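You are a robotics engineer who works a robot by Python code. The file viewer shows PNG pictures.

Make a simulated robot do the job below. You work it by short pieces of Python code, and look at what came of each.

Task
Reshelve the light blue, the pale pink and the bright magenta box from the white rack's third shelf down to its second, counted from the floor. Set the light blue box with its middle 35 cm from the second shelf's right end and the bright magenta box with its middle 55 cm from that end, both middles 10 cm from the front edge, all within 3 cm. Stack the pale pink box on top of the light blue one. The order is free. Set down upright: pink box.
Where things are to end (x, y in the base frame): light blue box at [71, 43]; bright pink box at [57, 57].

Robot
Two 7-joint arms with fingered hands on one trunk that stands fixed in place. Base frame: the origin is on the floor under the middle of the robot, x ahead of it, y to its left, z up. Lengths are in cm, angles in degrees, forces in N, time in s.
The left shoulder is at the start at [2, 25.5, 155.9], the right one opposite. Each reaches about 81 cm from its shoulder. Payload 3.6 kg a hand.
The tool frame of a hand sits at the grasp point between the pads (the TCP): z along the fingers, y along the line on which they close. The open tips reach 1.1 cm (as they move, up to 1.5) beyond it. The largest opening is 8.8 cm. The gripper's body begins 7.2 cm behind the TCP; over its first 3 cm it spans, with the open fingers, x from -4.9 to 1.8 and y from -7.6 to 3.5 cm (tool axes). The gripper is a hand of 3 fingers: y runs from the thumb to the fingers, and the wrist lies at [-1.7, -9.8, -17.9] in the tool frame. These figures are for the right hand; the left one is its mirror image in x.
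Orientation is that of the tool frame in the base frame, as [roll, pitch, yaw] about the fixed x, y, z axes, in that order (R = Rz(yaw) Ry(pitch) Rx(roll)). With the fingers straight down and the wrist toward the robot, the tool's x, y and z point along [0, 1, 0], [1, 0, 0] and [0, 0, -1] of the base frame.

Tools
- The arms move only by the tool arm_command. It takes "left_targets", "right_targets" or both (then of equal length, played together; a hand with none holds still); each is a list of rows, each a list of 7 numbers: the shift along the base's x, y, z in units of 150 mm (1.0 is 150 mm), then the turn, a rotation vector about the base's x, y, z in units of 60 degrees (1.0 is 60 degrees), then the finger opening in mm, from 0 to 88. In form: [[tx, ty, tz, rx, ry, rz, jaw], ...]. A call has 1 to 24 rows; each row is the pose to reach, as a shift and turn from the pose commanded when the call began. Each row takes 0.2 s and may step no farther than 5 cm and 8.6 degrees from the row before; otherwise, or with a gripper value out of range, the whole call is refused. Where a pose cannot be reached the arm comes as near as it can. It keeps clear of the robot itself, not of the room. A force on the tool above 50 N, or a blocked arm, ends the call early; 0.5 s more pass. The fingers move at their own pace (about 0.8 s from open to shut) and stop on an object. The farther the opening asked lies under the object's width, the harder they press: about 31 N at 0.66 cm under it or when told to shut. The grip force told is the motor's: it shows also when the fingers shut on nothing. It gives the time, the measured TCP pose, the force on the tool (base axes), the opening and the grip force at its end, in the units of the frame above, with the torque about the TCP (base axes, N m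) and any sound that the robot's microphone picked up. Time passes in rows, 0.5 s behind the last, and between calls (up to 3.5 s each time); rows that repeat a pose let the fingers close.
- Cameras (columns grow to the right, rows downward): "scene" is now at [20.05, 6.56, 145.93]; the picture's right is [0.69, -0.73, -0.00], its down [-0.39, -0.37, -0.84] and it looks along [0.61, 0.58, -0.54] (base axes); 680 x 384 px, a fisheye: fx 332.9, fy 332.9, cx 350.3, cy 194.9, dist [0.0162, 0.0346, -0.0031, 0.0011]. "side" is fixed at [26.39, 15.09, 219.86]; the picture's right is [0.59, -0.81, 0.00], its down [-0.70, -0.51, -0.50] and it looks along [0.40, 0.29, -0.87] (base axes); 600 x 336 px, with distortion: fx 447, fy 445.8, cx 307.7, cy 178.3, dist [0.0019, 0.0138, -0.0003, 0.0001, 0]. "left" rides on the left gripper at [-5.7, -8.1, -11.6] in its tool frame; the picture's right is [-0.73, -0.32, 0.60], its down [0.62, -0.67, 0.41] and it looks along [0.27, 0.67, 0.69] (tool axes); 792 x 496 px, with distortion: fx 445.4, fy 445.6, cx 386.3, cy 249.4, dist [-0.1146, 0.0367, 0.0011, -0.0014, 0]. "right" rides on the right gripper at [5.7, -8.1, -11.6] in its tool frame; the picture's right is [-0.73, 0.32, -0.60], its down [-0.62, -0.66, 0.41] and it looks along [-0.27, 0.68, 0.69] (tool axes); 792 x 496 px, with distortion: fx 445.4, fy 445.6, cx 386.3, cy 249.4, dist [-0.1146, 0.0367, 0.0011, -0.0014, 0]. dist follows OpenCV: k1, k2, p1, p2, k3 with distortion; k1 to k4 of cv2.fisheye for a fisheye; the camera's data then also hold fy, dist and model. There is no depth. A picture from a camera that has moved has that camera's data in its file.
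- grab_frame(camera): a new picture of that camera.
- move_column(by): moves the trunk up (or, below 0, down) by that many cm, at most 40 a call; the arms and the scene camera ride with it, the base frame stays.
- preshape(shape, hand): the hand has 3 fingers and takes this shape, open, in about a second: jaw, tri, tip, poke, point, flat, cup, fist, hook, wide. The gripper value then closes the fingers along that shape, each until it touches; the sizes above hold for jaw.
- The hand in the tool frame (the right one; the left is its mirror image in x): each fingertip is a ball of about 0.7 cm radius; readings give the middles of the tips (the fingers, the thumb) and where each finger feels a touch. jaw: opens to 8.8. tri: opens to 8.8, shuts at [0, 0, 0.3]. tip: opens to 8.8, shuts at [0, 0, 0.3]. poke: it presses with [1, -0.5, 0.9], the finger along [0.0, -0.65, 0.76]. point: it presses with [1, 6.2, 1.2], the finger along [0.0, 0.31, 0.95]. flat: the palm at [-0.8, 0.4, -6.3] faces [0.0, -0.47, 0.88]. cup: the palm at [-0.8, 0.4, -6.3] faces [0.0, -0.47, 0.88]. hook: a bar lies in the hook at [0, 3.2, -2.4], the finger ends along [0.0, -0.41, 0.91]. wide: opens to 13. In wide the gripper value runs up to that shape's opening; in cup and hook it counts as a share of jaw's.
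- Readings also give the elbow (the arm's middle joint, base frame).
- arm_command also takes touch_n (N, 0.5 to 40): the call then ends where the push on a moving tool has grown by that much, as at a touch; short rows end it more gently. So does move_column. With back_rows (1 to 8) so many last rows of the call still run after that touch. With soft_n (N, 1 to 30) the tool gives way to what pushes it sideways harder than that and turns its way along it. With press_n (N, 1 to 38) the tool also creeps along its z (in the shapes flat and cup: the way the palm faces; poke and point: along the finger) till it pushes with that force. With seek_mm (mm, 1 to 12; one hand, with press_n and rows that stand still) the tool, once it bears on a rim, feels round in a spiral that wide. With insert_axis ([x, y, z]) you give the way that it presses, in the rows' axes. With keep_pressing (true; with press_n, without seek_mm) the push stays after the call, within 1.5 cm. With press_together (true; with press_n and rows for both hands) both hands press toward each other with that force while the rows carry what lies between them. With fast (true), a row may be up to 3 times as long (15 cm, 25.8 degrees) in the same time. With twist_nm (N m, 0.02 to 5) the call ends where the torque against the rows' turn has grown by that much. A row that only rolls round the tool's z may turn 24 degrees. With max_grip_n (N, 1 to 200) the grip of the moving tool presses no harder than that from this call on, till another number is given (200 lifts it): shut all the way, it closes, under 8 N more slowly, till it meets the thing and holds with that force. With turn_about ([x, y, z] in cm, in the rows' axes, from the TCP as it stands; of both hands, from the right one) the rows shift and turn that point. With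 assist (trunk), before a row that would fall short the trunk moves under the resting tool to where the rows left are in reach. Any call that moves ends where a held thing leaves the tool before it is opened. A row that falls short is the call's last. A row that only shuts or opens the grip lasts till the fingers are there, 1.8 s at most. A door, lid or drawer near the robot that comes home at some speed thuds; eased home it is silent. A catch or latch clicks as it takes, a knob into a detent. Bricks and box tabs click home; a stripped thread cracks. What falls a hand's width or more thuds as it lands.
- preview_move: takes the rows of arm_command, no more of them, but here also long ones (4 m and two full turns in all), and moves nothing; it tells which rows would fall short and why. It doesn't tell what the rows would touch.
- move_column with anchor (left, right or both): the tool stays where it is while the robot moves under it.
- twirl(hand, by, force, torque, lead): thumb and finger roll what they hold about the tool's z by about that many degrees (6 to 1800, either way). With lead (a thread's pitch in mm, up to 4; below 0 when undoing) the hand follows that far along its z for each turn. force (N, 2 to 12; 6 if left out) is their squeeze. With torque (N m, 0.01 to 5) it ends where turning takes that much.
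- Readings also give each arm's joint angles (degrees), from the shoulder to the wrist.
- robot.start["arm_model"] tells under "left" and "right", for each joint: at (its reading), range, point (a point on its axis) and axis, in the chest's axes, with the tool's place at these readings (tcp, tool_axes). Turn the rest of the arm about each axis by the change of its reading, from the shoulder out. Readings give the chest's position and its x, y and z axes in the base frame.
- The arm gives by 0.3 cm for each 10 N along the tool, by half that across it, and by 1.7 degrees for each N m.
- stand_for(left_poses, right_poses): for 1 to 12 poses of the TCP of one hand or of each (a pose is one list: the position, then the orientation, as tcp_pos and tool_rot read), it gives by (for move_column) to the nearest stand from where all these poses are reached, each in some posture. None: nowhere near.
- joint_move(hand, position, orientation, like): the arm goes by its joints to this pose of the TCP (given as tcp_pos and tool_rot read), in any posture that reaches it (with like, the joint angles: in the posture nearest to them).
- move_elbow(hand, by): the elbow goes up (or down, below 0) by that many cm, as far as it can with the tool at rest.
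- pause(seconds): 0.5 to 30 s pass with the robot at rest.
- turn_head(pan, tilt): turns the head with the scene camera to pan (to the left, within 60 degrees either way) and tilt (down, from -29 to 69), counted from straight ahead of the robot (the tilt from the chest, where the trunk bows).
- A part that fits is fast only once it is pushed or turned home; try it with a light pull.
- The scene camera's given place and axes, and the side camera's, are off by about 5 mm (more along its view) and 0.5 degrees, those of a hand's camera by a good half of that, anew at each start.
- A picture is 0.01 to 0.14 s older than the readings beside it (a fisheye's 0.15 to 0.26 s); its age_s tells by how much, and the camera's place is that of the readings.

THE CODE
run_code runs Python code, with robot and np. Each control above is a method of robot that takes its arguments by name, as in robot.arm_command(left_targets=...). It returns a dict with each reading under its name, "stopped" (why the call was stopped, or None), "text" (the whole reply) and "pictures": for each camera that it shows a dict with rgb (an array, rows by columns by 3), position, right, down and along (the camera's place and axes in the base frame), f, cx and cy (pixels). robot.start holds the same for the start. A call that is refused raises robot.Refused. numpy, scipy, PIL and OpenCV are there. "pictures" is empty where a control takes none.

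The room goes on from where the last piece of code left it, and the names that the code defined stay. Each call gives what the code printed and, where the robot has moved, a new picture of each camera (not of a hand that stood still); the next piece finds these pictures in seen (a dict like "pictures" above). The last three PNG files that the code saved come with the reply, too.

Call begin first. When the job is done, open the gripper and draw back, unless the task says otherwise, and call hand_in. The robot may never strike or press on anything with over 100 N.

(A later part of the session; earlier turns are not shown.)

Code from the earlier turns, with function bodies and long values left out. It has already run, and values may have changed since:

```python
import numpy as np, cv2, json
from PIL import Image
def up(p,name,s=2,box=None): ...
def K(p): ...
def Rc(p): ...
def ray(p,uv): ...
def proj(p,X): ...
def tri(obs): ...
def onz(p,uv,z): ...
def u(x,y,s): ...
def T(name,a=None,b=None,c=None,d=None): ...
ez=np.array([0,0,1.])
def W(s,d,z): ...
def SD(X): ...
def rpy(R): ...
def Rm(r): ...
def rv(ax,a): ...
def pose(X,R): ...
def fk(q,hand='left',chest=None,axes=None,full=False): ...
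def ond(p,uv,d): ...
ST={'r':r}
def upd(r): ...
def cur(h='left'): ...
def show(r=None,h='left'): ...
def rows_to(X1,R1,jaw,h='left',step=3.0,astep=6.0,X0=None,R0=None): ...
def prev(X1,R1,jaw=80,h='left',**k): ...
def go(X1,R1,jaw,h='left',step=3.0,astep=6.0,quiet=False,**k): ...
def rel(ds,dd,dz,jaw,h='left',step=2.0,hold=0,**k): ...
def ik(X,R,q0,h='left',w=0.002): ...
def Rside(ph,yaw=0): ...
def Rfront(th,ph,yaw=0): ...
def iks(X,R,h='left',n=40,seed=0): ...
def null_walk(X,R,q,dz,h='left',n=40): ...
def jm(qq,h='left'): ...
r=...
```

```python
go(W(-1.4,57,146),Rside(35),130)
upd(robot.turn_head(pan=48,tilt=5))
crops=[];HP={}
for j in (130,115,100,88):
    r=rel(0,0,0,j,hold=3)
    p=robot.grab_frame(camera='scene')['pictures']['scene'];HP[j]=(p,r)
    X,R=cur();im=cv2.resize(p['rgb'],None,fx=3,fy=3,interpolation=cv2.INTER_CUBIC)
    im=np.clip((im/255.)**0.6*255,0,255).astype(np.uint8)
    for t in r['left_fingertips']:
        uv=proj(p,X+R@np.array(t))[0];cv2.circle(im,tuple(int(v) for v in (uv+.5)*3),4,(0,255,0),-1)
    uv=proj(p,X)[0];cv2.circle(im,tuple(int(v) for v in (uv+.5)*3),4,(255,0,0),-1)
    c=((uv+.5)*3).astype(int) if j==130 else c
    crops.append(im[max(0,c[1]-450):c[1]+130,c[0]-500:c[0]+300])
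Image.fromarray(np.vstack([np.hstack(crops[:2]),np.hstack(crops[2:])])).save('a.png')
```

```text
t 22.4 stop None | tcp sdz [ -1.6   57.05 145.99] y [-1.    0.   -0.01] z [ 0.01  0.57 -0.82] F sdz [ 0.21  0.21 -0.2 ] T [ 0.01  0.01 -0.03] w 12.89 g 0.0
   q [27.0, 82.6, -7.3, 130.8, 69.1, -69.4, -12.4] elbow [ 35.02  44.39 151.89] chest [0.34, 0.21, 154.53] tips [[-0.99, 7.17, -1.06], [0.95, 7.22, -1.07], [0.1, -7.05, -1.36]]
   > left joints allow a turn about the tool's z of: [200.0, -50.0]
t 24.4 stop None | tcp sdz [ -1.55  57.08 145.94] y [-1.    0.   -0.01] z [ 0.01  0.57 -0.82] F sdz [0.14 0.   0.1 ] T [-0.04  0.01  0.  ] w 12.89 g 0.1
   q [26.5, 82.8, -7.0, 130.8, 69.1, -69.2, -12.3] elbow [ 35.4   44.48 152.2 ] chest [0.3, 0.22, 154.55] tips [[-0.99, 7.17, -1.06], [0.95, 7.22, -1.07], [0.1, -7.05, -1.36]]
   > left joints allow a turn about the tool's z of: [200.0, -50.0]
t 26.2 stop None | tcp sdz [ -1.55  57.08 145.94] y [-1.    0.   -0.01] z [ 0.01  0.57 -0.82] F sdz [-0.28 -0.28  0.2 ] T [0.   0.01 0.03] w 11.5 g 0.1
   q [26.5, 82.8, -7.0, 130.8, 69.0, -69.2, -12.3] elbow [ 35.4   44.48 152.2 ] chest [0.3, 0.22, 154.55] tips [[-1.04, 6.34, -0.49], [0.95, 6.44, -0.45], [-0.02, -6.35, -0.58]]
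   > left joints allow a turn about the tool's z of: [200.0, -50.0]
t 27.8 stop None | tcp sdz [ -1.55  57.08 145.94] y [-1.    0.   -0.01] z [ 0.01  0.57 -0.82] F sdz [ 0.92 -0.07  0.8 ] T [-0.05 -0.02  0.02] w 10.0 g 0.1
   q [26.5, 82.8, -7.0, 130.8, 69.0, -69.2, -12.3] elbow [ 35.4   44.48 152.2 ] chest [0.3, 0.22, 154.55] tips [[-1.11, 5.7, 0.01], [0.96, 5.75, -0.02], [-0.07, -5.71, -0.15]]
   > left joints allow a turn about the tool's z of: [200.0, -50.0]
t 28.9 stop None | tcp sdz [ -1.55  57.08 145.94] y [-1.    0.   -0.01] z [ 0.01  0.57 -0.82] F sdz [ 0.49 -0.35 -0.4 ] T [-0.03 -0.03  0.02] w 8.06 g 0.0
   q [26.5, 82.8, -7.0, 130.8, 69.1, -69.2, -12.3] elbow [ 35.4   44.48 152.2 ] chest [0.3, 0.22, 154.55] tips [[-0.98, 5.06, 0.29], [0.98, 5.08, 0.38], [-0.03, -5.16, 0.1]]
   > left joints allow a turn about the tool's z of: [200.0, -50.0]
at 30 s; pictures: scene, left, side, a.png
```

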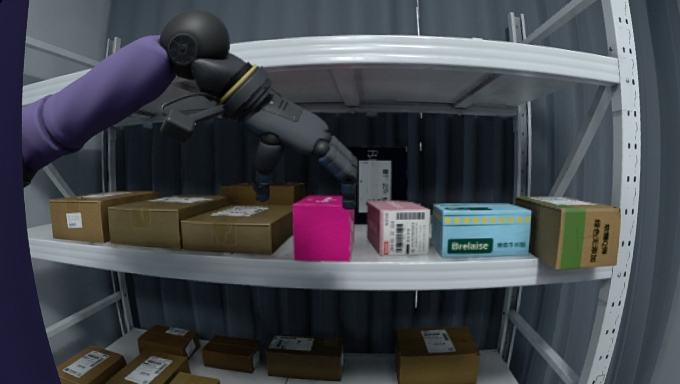

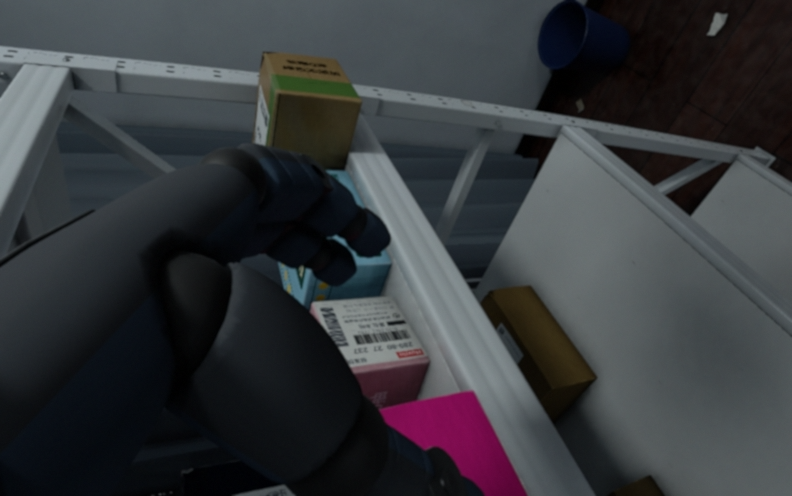

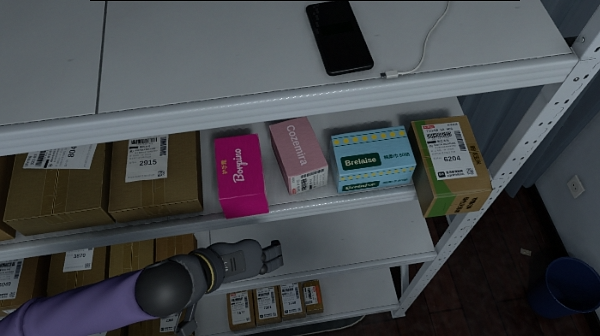

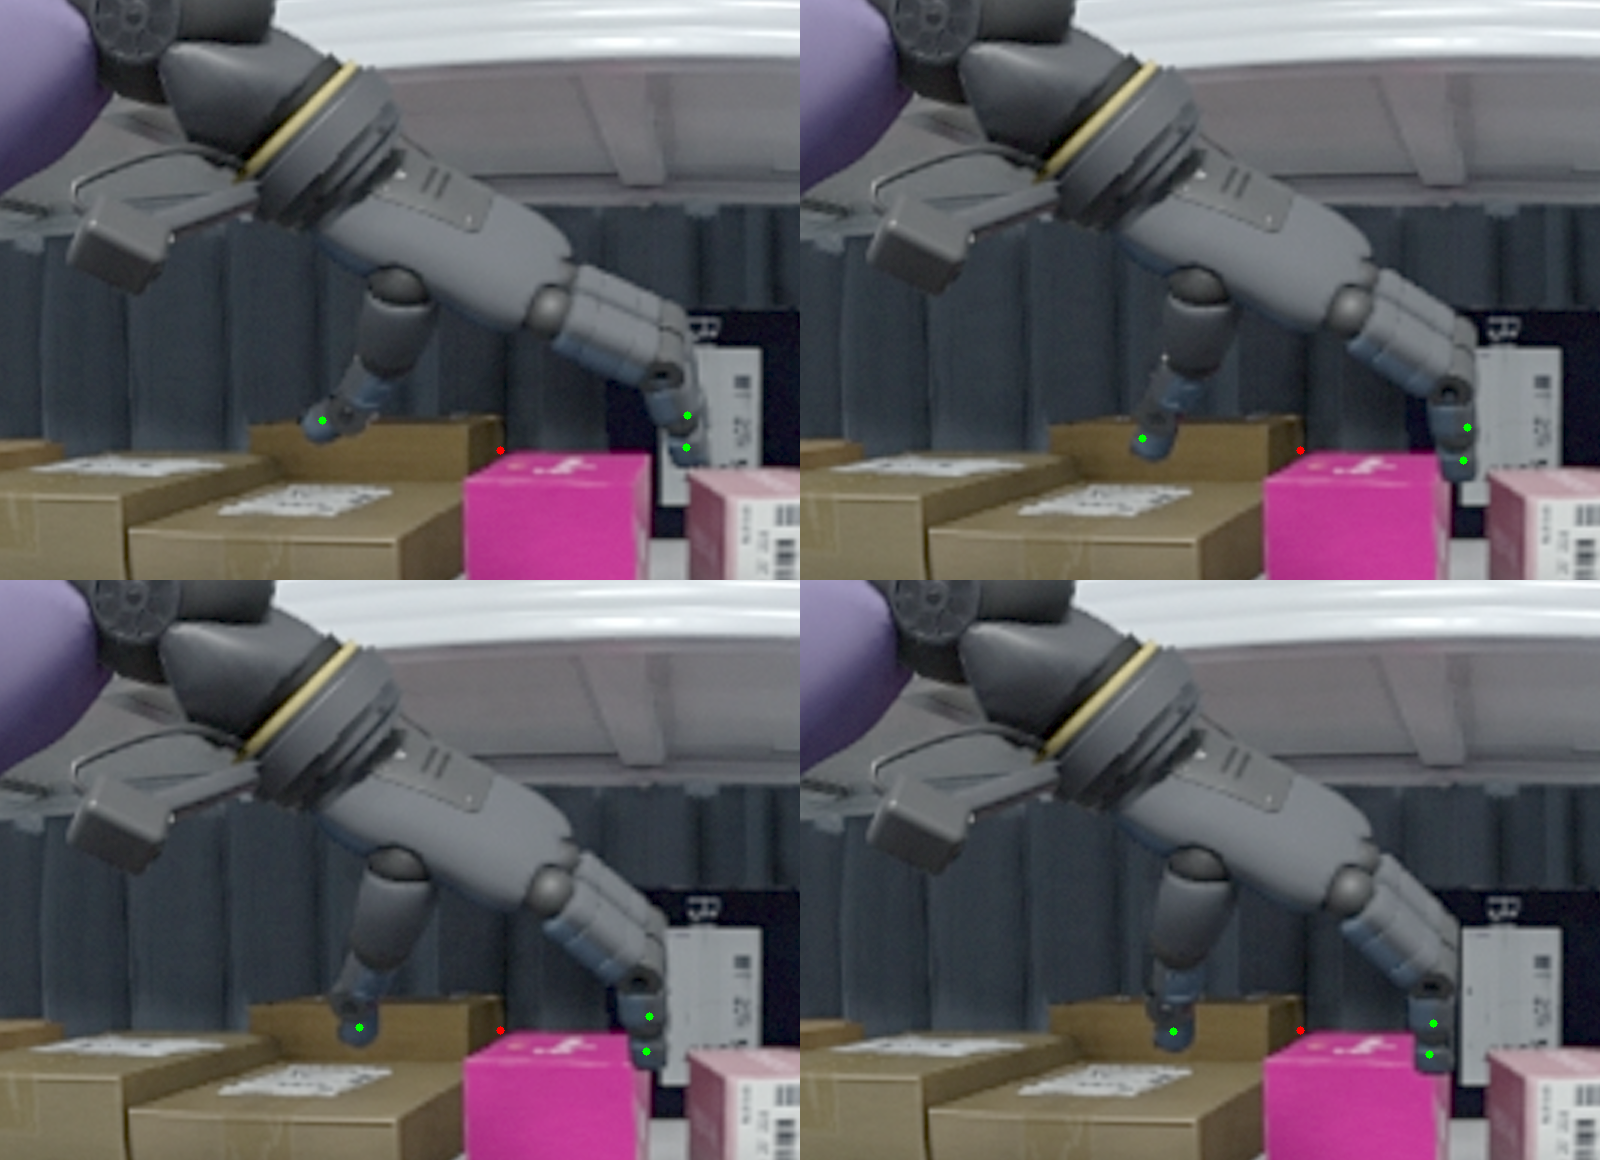

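```python
def gam(im,g=0.65): return np.clip((im/255.)**g*255,0,255).astype(np.uint8)
BOX={'mag':dict(s=-1.43,d=77.45,z0=134.1,w=8.9,l=14.2,h=9.0,yaw=0),
     'pink':dict(s=-14.05,d=81.35,z0=134.1,w=8.65,l=13.9,h=7.8,yaw=9.5),
     'blue':dict(s=-29.5,d=77.8,z0=134.1,w=16.3,l=9.9,h=7.6,yaw=-1)}
def corners(b):
    Rz=rv(ez,b['yaw']);c=W(b['s'],b['d'],b['z0'])
    return np.array([c+Rz@W(i*b['w']/2,j*b['l']/2,k*b['h']) for k in (0,1) for j in (-1,1) for i in (1,-1)])
ED=[(0,1),(1,3),(3,2),(2,0),(4,5),(5,7),(7,6),(6,4),(0,4),(1,5),(2,6),(3,7)]
def view(p,center,half=(90,60),s=5,boxes=(),tips=True,g=0.7,pts=()):
    c=proj(p,center)[0];H,Wd=p['rgb'].shape[:2]
    x0=int(np.clip(c[0]-half[0],0,Wd-2*half[0]));y0=int(np.clip(c[1]-half[1],0,H-2*half[1]))
    im=gam(cv2.resize(p['rgb'][y0:y0+2*half[1],x0:x0+2*half[0]],None,fx=s,fy=s,interpolation=cv2.INTER_CUBIC),g)
    f=lambda X:((proj(p,X)-[x0,y0]+.5)*s-.5)
    for b in boxes:
        C=corners(b)
        for i,j in ED:
            L=f(np.linspace(C[i],C[j],8));cv2.polylines(im,[L.round().astype(np.int32)],False,(255,255,0),1)
    if tips:
        X,R=cur()
        for t in ST['r']['left_fingertips']:
            cv2.circle(im,tuple(int(v) for v in f(X+R@np.array(t))[0]),3,(0,255,0),-1)
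    for P in pts: cv2.circle(im,tuple(int(v) for v in f(P)[0]),4,(255,0,0),-1)
    print('crop',x0,y0,s)
    return im
def pic(c): return robot.grab_frame(camera=c)['pictures'][c]
def sv(im,n): Image.fromarray(im).save(n)
go(W(-1.43,66,142.6),Rside(35),118)
ps,pd=pic('scene'),pic('side')
X,R=cur()
sv(view(ps,X+[0,0,6],(140,110),5,BOX.values(),pts=[X+R@np.array([1.7,-9.8,-17.9])]),'a.png')
sv(view(pd,W(-10,74,140),(140,90),5,BOX.values()),'b.png')
```

```text
t 33.2 stop None | tcp sdz [ -1.31  65.71 142.64] y [-1.   -0.01  0.  ] z [-0.01  0.57 -0.82] F sdz [-0.42  0.14 -0.8 ] T [-0.01 -0.01 -0.02] w 11.79 g 0.0
   q [28.2, 76.0, -11.8, 112.5, 69.3, -63.4, -30.2] elbow [ 33.41  45.12 148.81] chest [0.34, 0.24, 154.56] tips [[-0.99, 6.6, -0.54], [0.98, 6.49, -0.65], [-0.01, -6.69, -0.87]]
   > left joints allow a turn about the tool's z of: [180.0, -290.0]
crop 173 59 5
crop 143 93 5
at 33 s; pictures: scene, left, side, a.png, b.png
```

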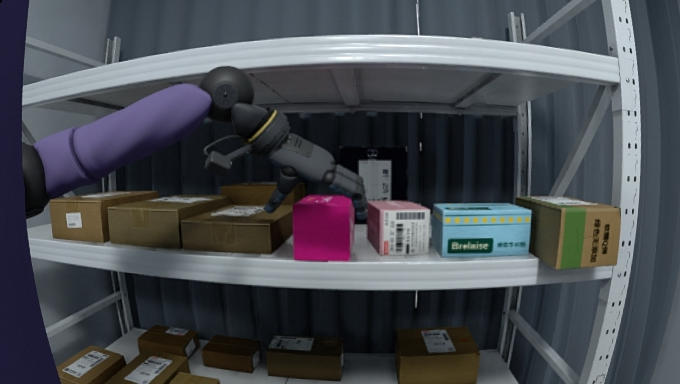

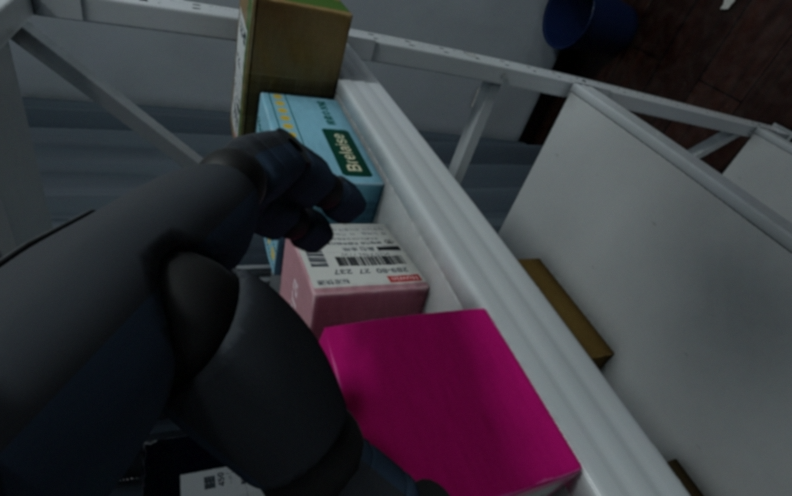

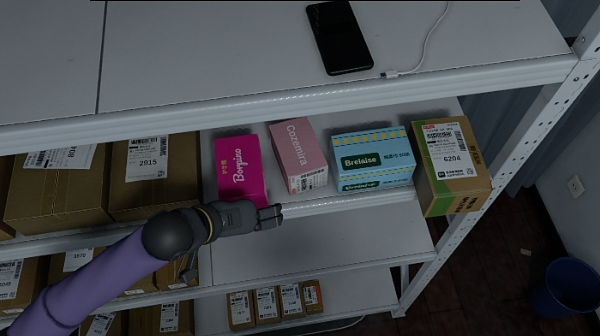

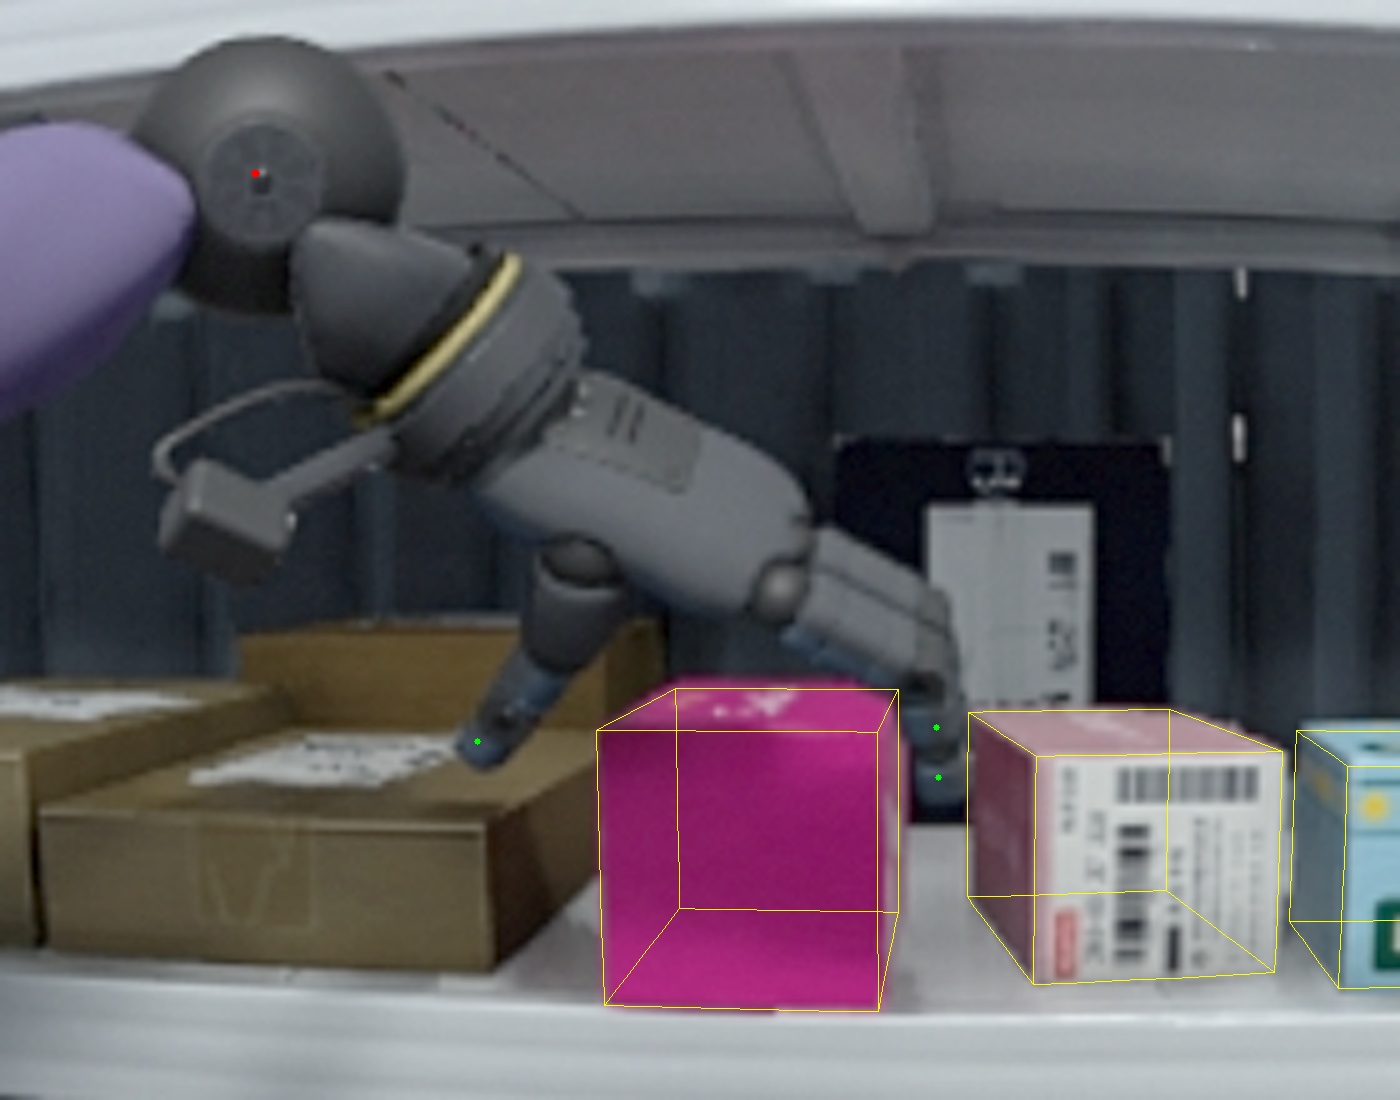

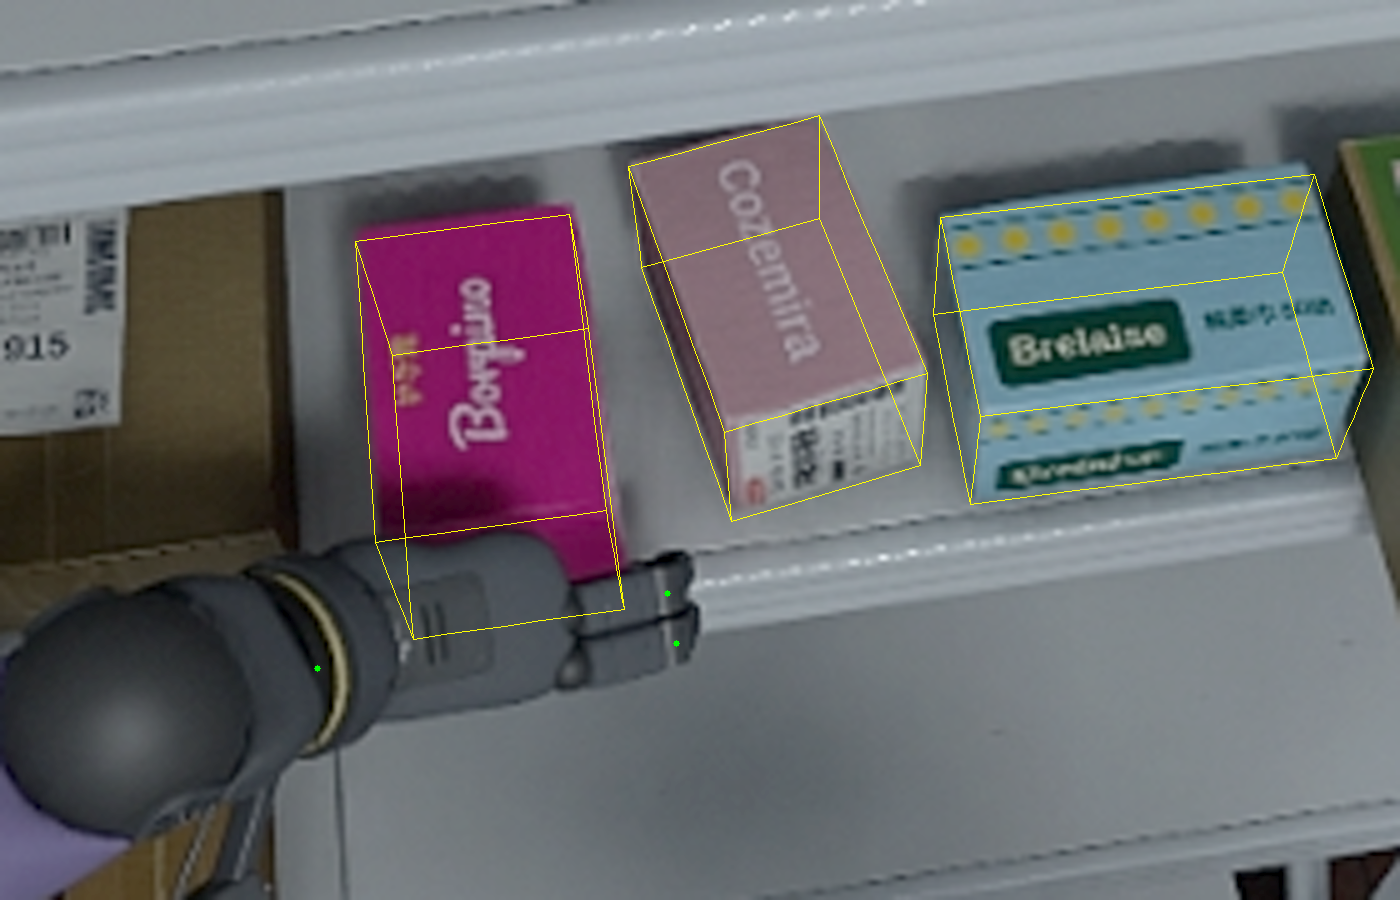

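```python
go(W(-1.43,77.3,142.7),Rside(35),118,step=1.5,touch_n=4)
ps,pd=pic('scene'),pic('side')
X,R=cur()
sv(view(ps,X+[0,0,6],(140,110),5,[BOX['mag']],pts=[X+R@np.array([1.7,-9.8,-17.9])]),'a.png')
sv(view(pd,W(-10,74,140),(140,90),5,[BOX['mag']]),'b.png')
```

```text
t 38.2 stop None | tcp sdz [ -1.17  77.39 142.74] y [-1.  0.  0.] z [-0.    0.58 -0.82] F sdz [-0.42 -0.28  0.  ] T [ 0.02 -0.02  0.03] w 11.79 g 0.0
   q [49.3, 61.5, -19.9, 81.2, 68.8, -68.4, -55.0] elbow [ 25.72  48.16 146.32] chest [0.38, 0.25, 154.55] tips [[-0.99, 6.6, -0.54], [0.98, 6.49, -0.65], [-0.01, -6.69, -0.87]]
   > left joints allow a turn about the tool's z of: [120.0, -250.0]
crop 183 58 5
crop 143 93 5
at 38 s; pictures: scene, left, side, a.png, b.png
```

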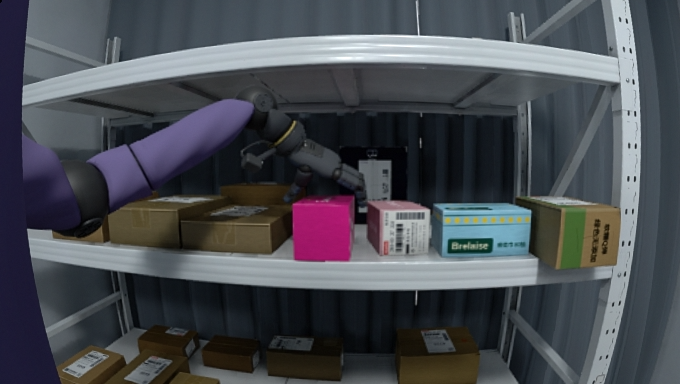

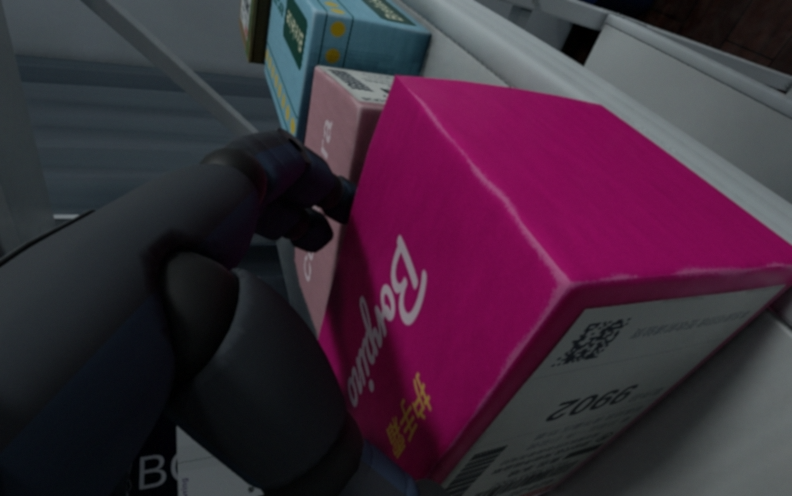

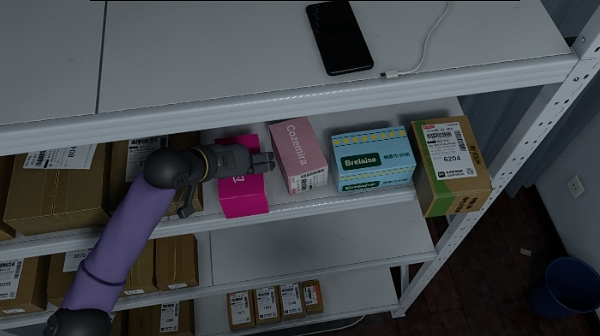

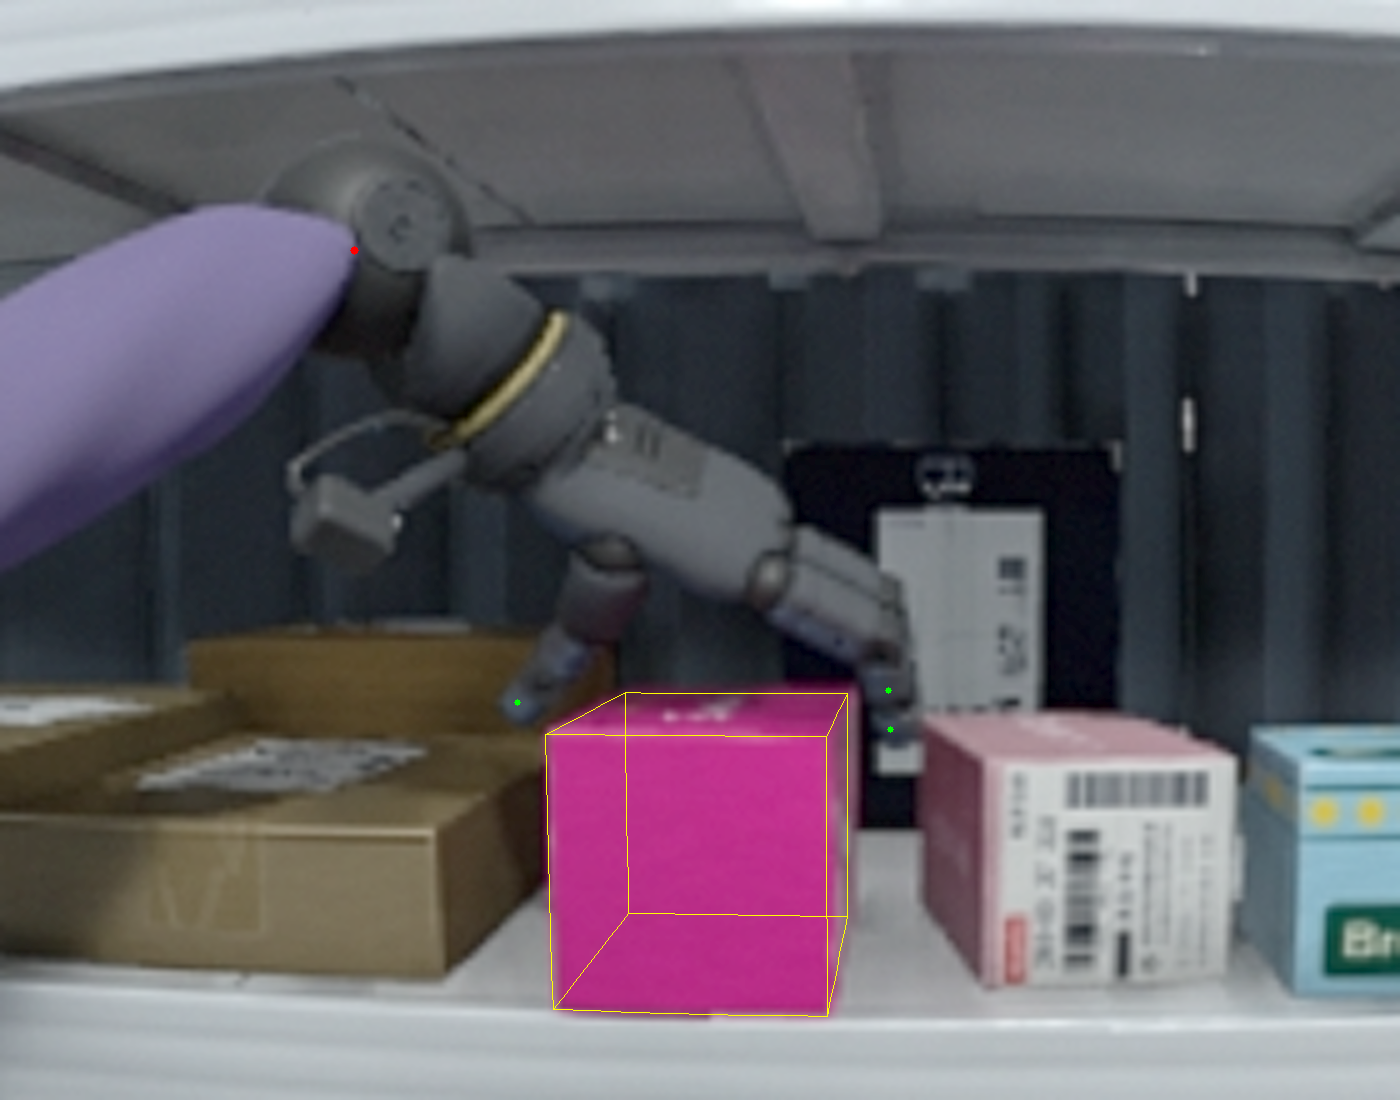

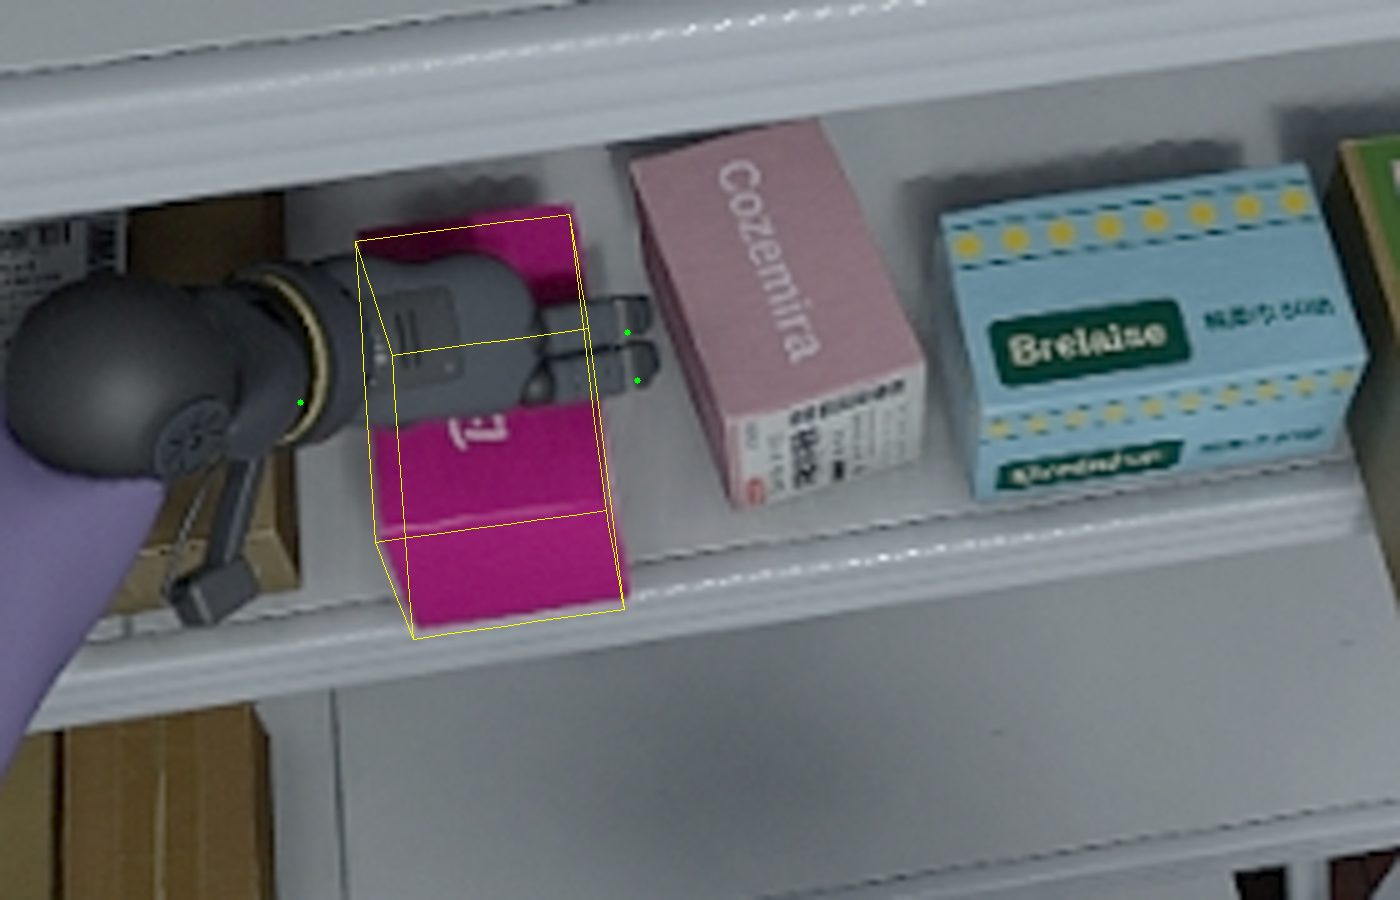

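```python
rel(-0.35,0,-1.3,106,step=0.5,touch_n=4)
r=rel(0,0,0,60,hold=2,max_grip_n=18)
print([k for k in r.keys()])
ps=pic('scene');X,R=cur()
sv(view(ps,X+[0,0,3],(100,80),7,[BOX['mag']]),'a.png')
```

```text
t 39.6 stop stopped in row 3 (left hand): the force on the tool changed by as much as was asked; the commanded pose now lies on the row's line, as far along as the tool got | tcp sdz [ -1.53  77.41 141.65] y [-1.  0.  0.] z [-0.    0.58 -0.82] F sdz [0.92 0.49 1.7 ] T [ 0.01  0.03 -0.05] w 10.68 g 0.0
   q [48.1, 61.0, -20.1, 81.1, 68.3, -67.1, -55.1] elbow [ 25.7   48.24 145.89] chest [0.39, 0.13, 154.43] tips [[-1.0, 6.02, -0.2], [1.01, 6.0, -0.19], [-0.06, -6.09, -0.41]]
   > left_touch: [-, -, [-0.31, -4.63, -2.32]]
   > left joints allow a turn about the tool's z of: [130.0, -250.0]
   > stopped in row 3 (left hand): the force on the tool changed by as much as was asked; the commanded pose now lies on the row's line, as far along as the tool got
t 41.0 stop None | tcp sdz [ -1.47  77.44 141.7 ] y [-1.    0.   -0.01] z [ 0.01  0.58 -0.82] F sdz [ 1.98 -0.28  2.5 ] T [ 0.14  0.37 -0.07] w 9.61 g 18.4
   q [48.6, 60.9, -20.4, 80.9, 68.1, -67.6, -55.3] elbow [ 25.74  48.11 146.07] chest [0.18, 0.19, 154.52] tips [[-1.0, 5.19, 0.2], [1.01, 5.22, 0.15], [0.05, -5.28, 0.03]]
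   > left_touch: [[-1.01, 4.69, -1.58], [0.98, 4.67, -1.17], [-0.21, -4.39, -2.0]]
   > left joints allow a turn about the tool's z of: [130.0, -250.0]
['stopped', 'text', 'time', 'left_tcp_pos', 'left_tool_rot', 'left_contact_force', 'left_mean force', 'left_ft_torque', 'left_width', 'left_finger_force', 'left_shape', 'left_fingertips', 'left_touch', 'left_joint angles', 'left_elbow', 'right_tcp_pos', 'right_tool_rot', 'right_contact_force', 'right_mean force', 'right_ft_torque', 'right_width', 'right_finger_force', 'right_shape', 'right_fingertips', 'right_joint angles', 'right_elbow', "left joints allow a turn about the tool's z of", 'trunk travel left (down, up)', 'chest position', 'chest axes', 'head pan, tilt', 'pictures']
crop 225 111 7
at 41 s; pictures: scene, left, side, a.png
```

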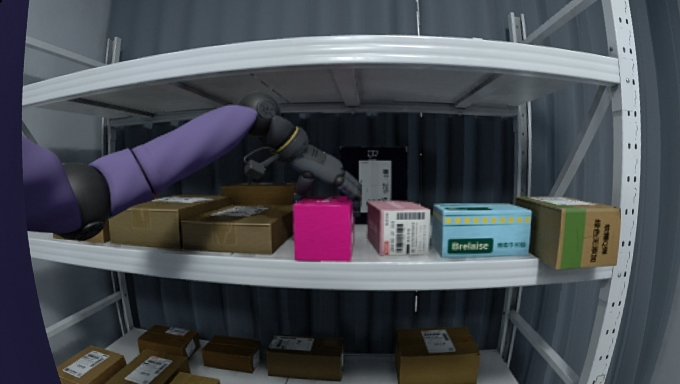

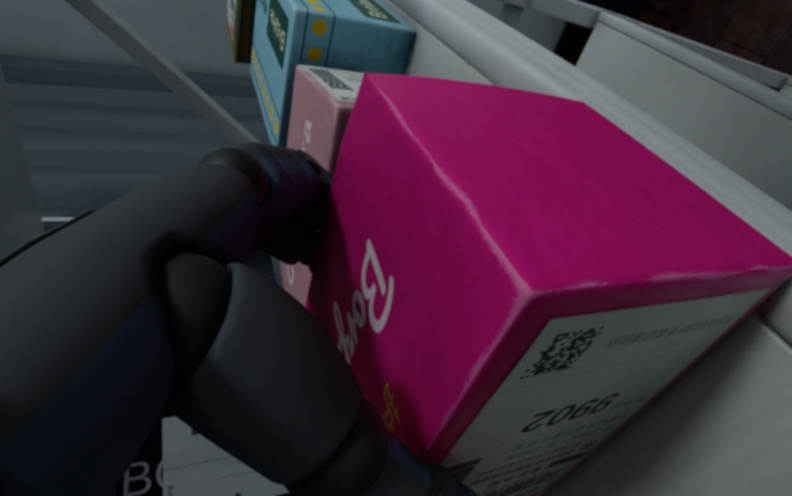

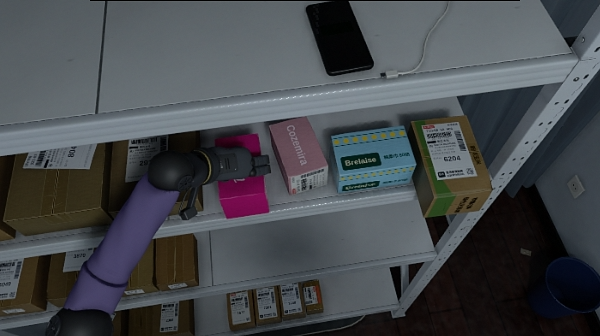

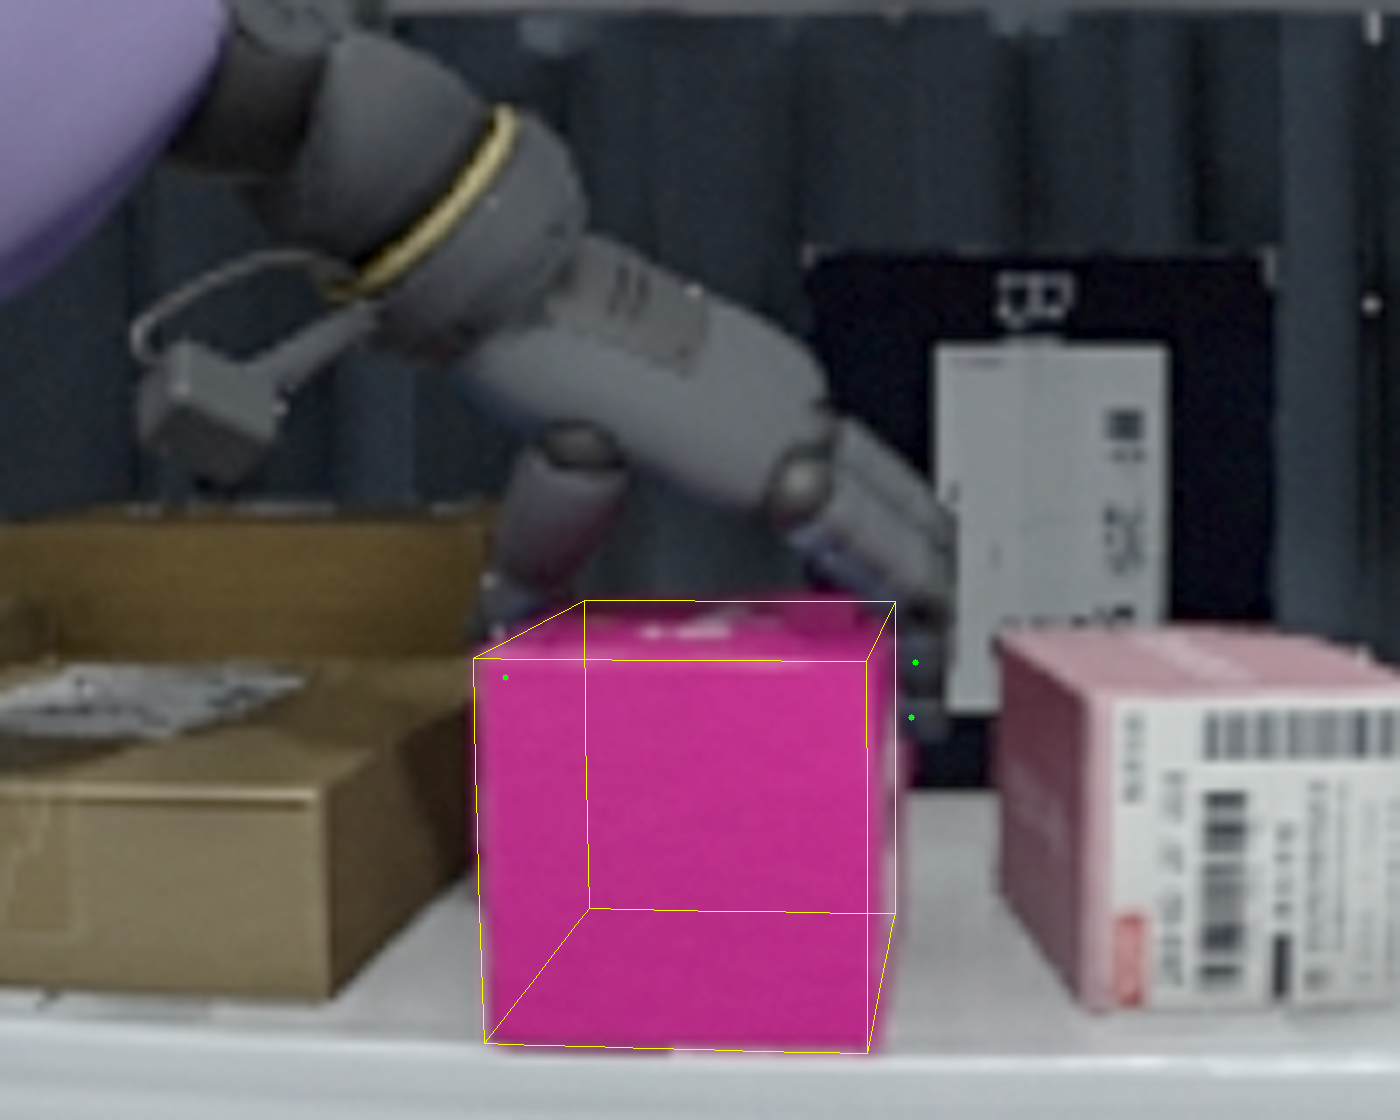

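```python
pl0=pic('left')
rel(0,0,2.0,60,step=0.5)
r=upd(robot.pause(seconds=1.5));show(r);print(r.get('left_mean force'))
ps=pic('scene');pl=pic('left');X,R=cur()
sv(view(ps,X+[0,0,3],(130,100),5,[]),'a.png')
sv(np.hstack([gam(pl0['rgb']),gam(pl['rgb'])]),'b.png')
```

```text
t 42.3 stop None | tcp sdz [ -1.68  77.37 143.66] y [-1. -0.  0.] z [-0.    0.58 -0.82] F sdz [-0.28  0.57 -2.3 ] T [-0.01  0.01 -0.02] w 9.01 g 17.4
   q [51.4, 60.7, -20.5, 80.9, 68.0, -69.8, -54.6] elbow [ 25.35  48.57 146.51] chest [0.52, 0.22, 154.56] tips [[-1.05, 5.09, 0.27], [0.99, 5.14, 0.33], [-0.15, -5.18, -0.01]]
   > left_touch: [[-0.94, 4.59, -1.38], [0.93, 4.5, 0.16], [-0.43, -4.48, -1.63]]
   > left joints allow a turn about the tool's z of: [120.0, -240.0]
t 43.8 stop None | tcp sdz [ -1.65  77.38 143.67] y [-1.  0.  0.] z [-0.    0.58 -0.82] F sdz [ 0.35 -0.07 -3.3 ] T [-0.02  0.02  0.  ] w 8.94 g 18.6
   q [51.4, 60.7, -20.4, 80.9, 68.0, -69.8, -54.6] elbow [ 25.35  48.57 146.51] chest [0.5, 0.24, 154.56] tips [[-1.05, 4.99, 0.35], [1.03, 4.98, 0.31], [0.0, -5.35, 0.05]]
   > left_touch: [[-1.03, 4.44, -1.29], [0.93, 4.5, 0.23], [-0.23, -4.56, -1.52]]
[0.05, -0.04, -2.97]
crop 196 79 5
at 44 s; pictures: scene, left, side, a.png, b.png
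```

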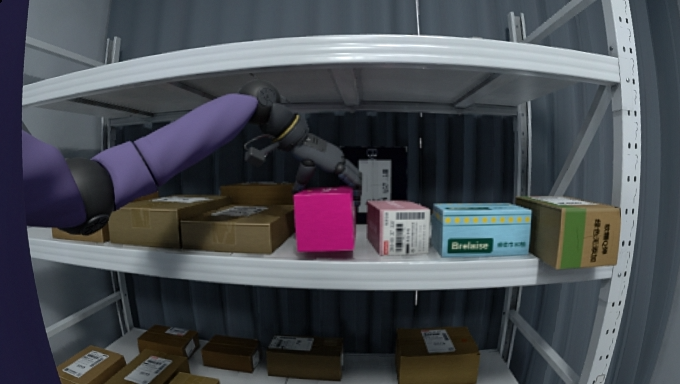

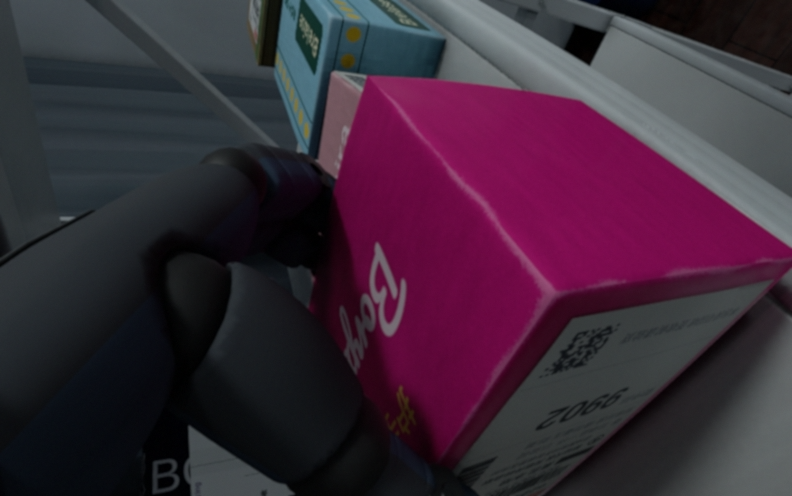

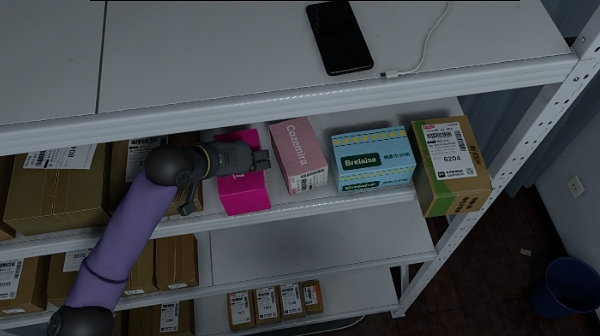

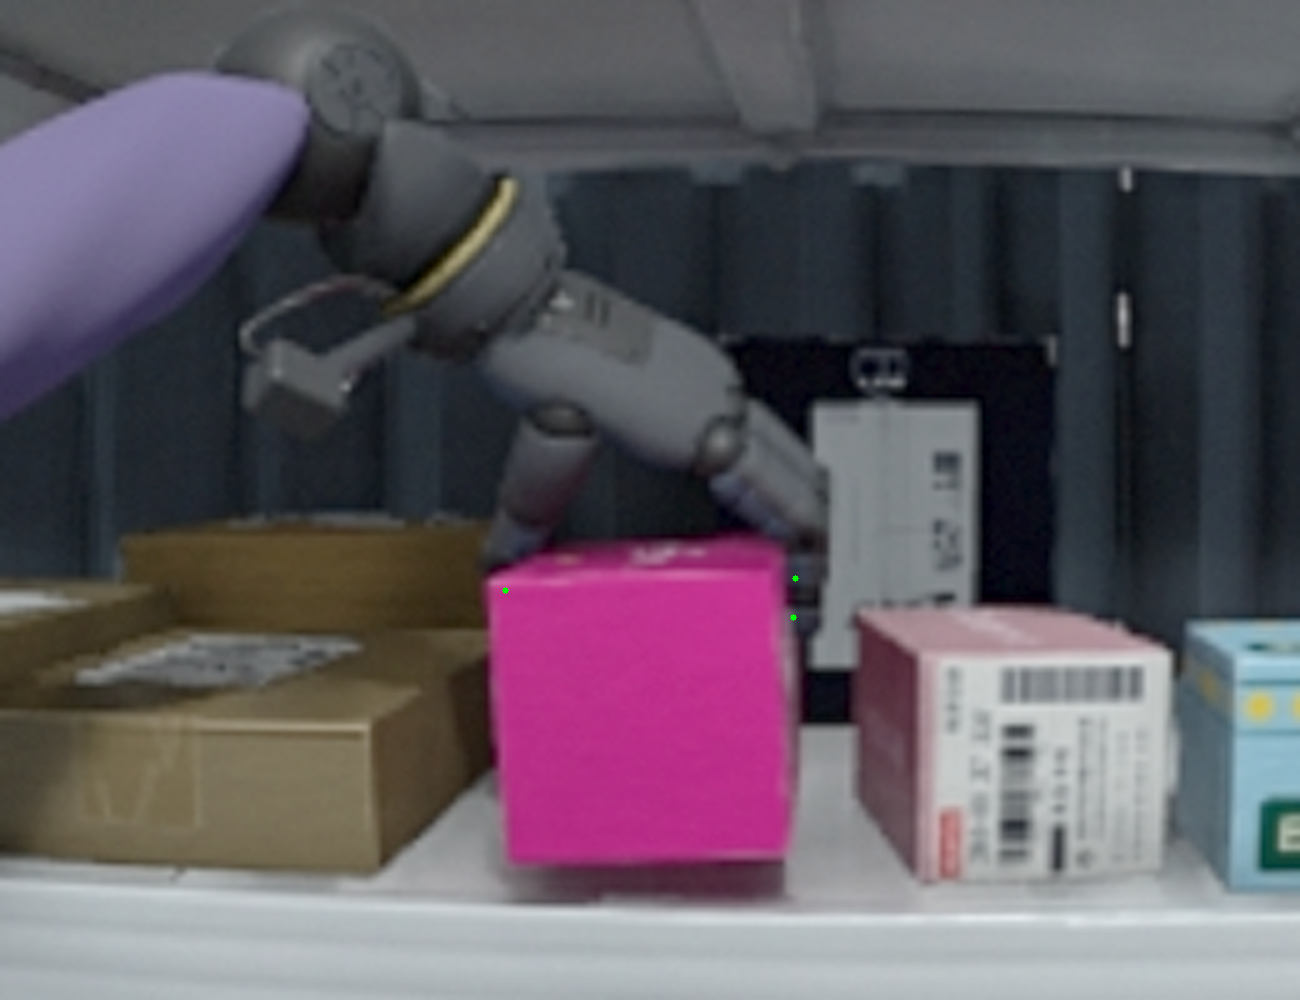

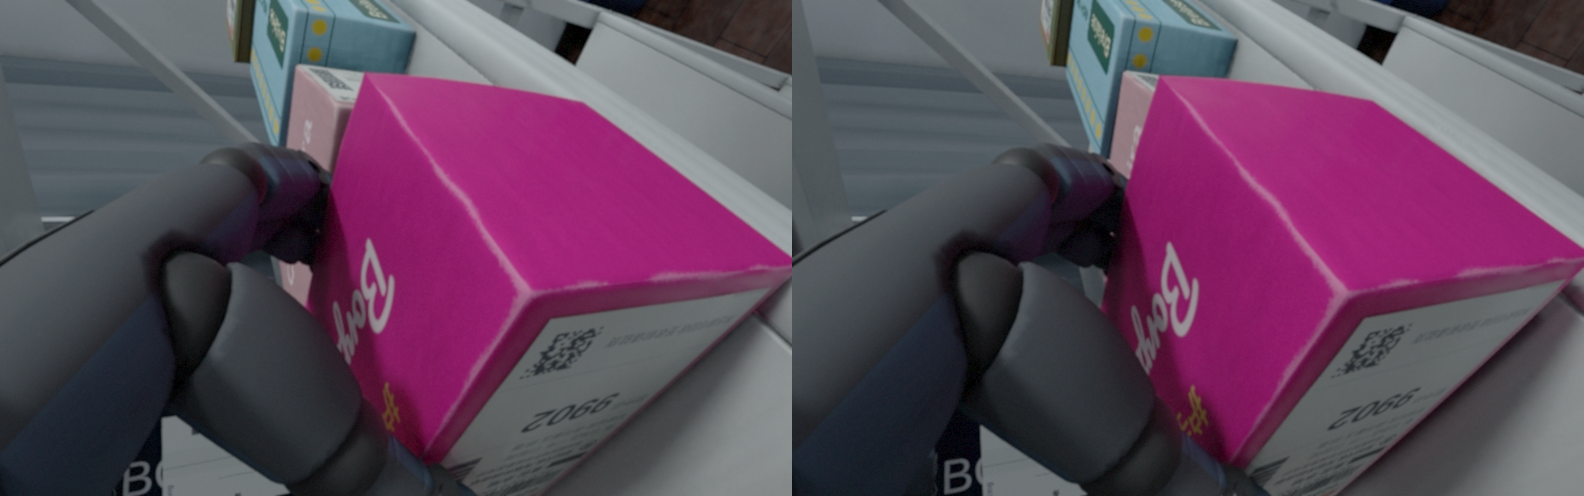

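```python
def flow(a,b,box):
    x0,y0,x1,y1=box
    g=lambda p:cv2.GaussianBlur(cv2.cvtColor(p['rgb'],cv2.COLOR_RGB2GRAY).astype(np.float32),(0,0),1)
    A,B=g(a),g(b);m=40
    Tm=A[y0:y1,x0:x1];X0,Y0=max(0,x0-m),max(0,y0-m)
    res=cv2.matchTemplate(B[Y0:y1+m,X0:x1+m],Tm,cv2.TM_CCOEFF_NORMED);_,mv,_,ml=cv2.minMaxLoc(res)
    return (ml[0]+X0-x0,ml[1]+Y0-y0,round(mv,2))
MB=[(530,320,620,385),(360,240,415,340)]
pl1=pl
r=upd(robot.pause(seconds=6));show(r)
pl=pic('left');print([flow(pl1,pl,b) for b in MB])
```

```text
t 49.8 stop None | tcp sdz [ -1.65  77.39 143.67] y [-1.  0.  0.] z [-0.    0.58 -0.82] F sdz [-0.21 -0.78 -3.3 ] T [0.01 0.02 0.03] w 9.05 g 18.0
   q [51.4, 60.7, -20.4, 80.9, 68.0, -69.8, -54.6] elbow [ 25.35  48.57 146.51] chest [0.5, 0.24, 154.56] tips [[-1.05, 4.99, 0.35], [1.03, 4.98, 0.31], [0.04, -5.11, 0.08]]
   > left_touch: [[-1.0, 4.52, 0.29], [0.91, 4.36, 0.25], [-0.08, -4.71, -1.1]]
[(8, -2, 0.98), (5, 1, 0.98)]
at 50 s; pictures: scene, side
```

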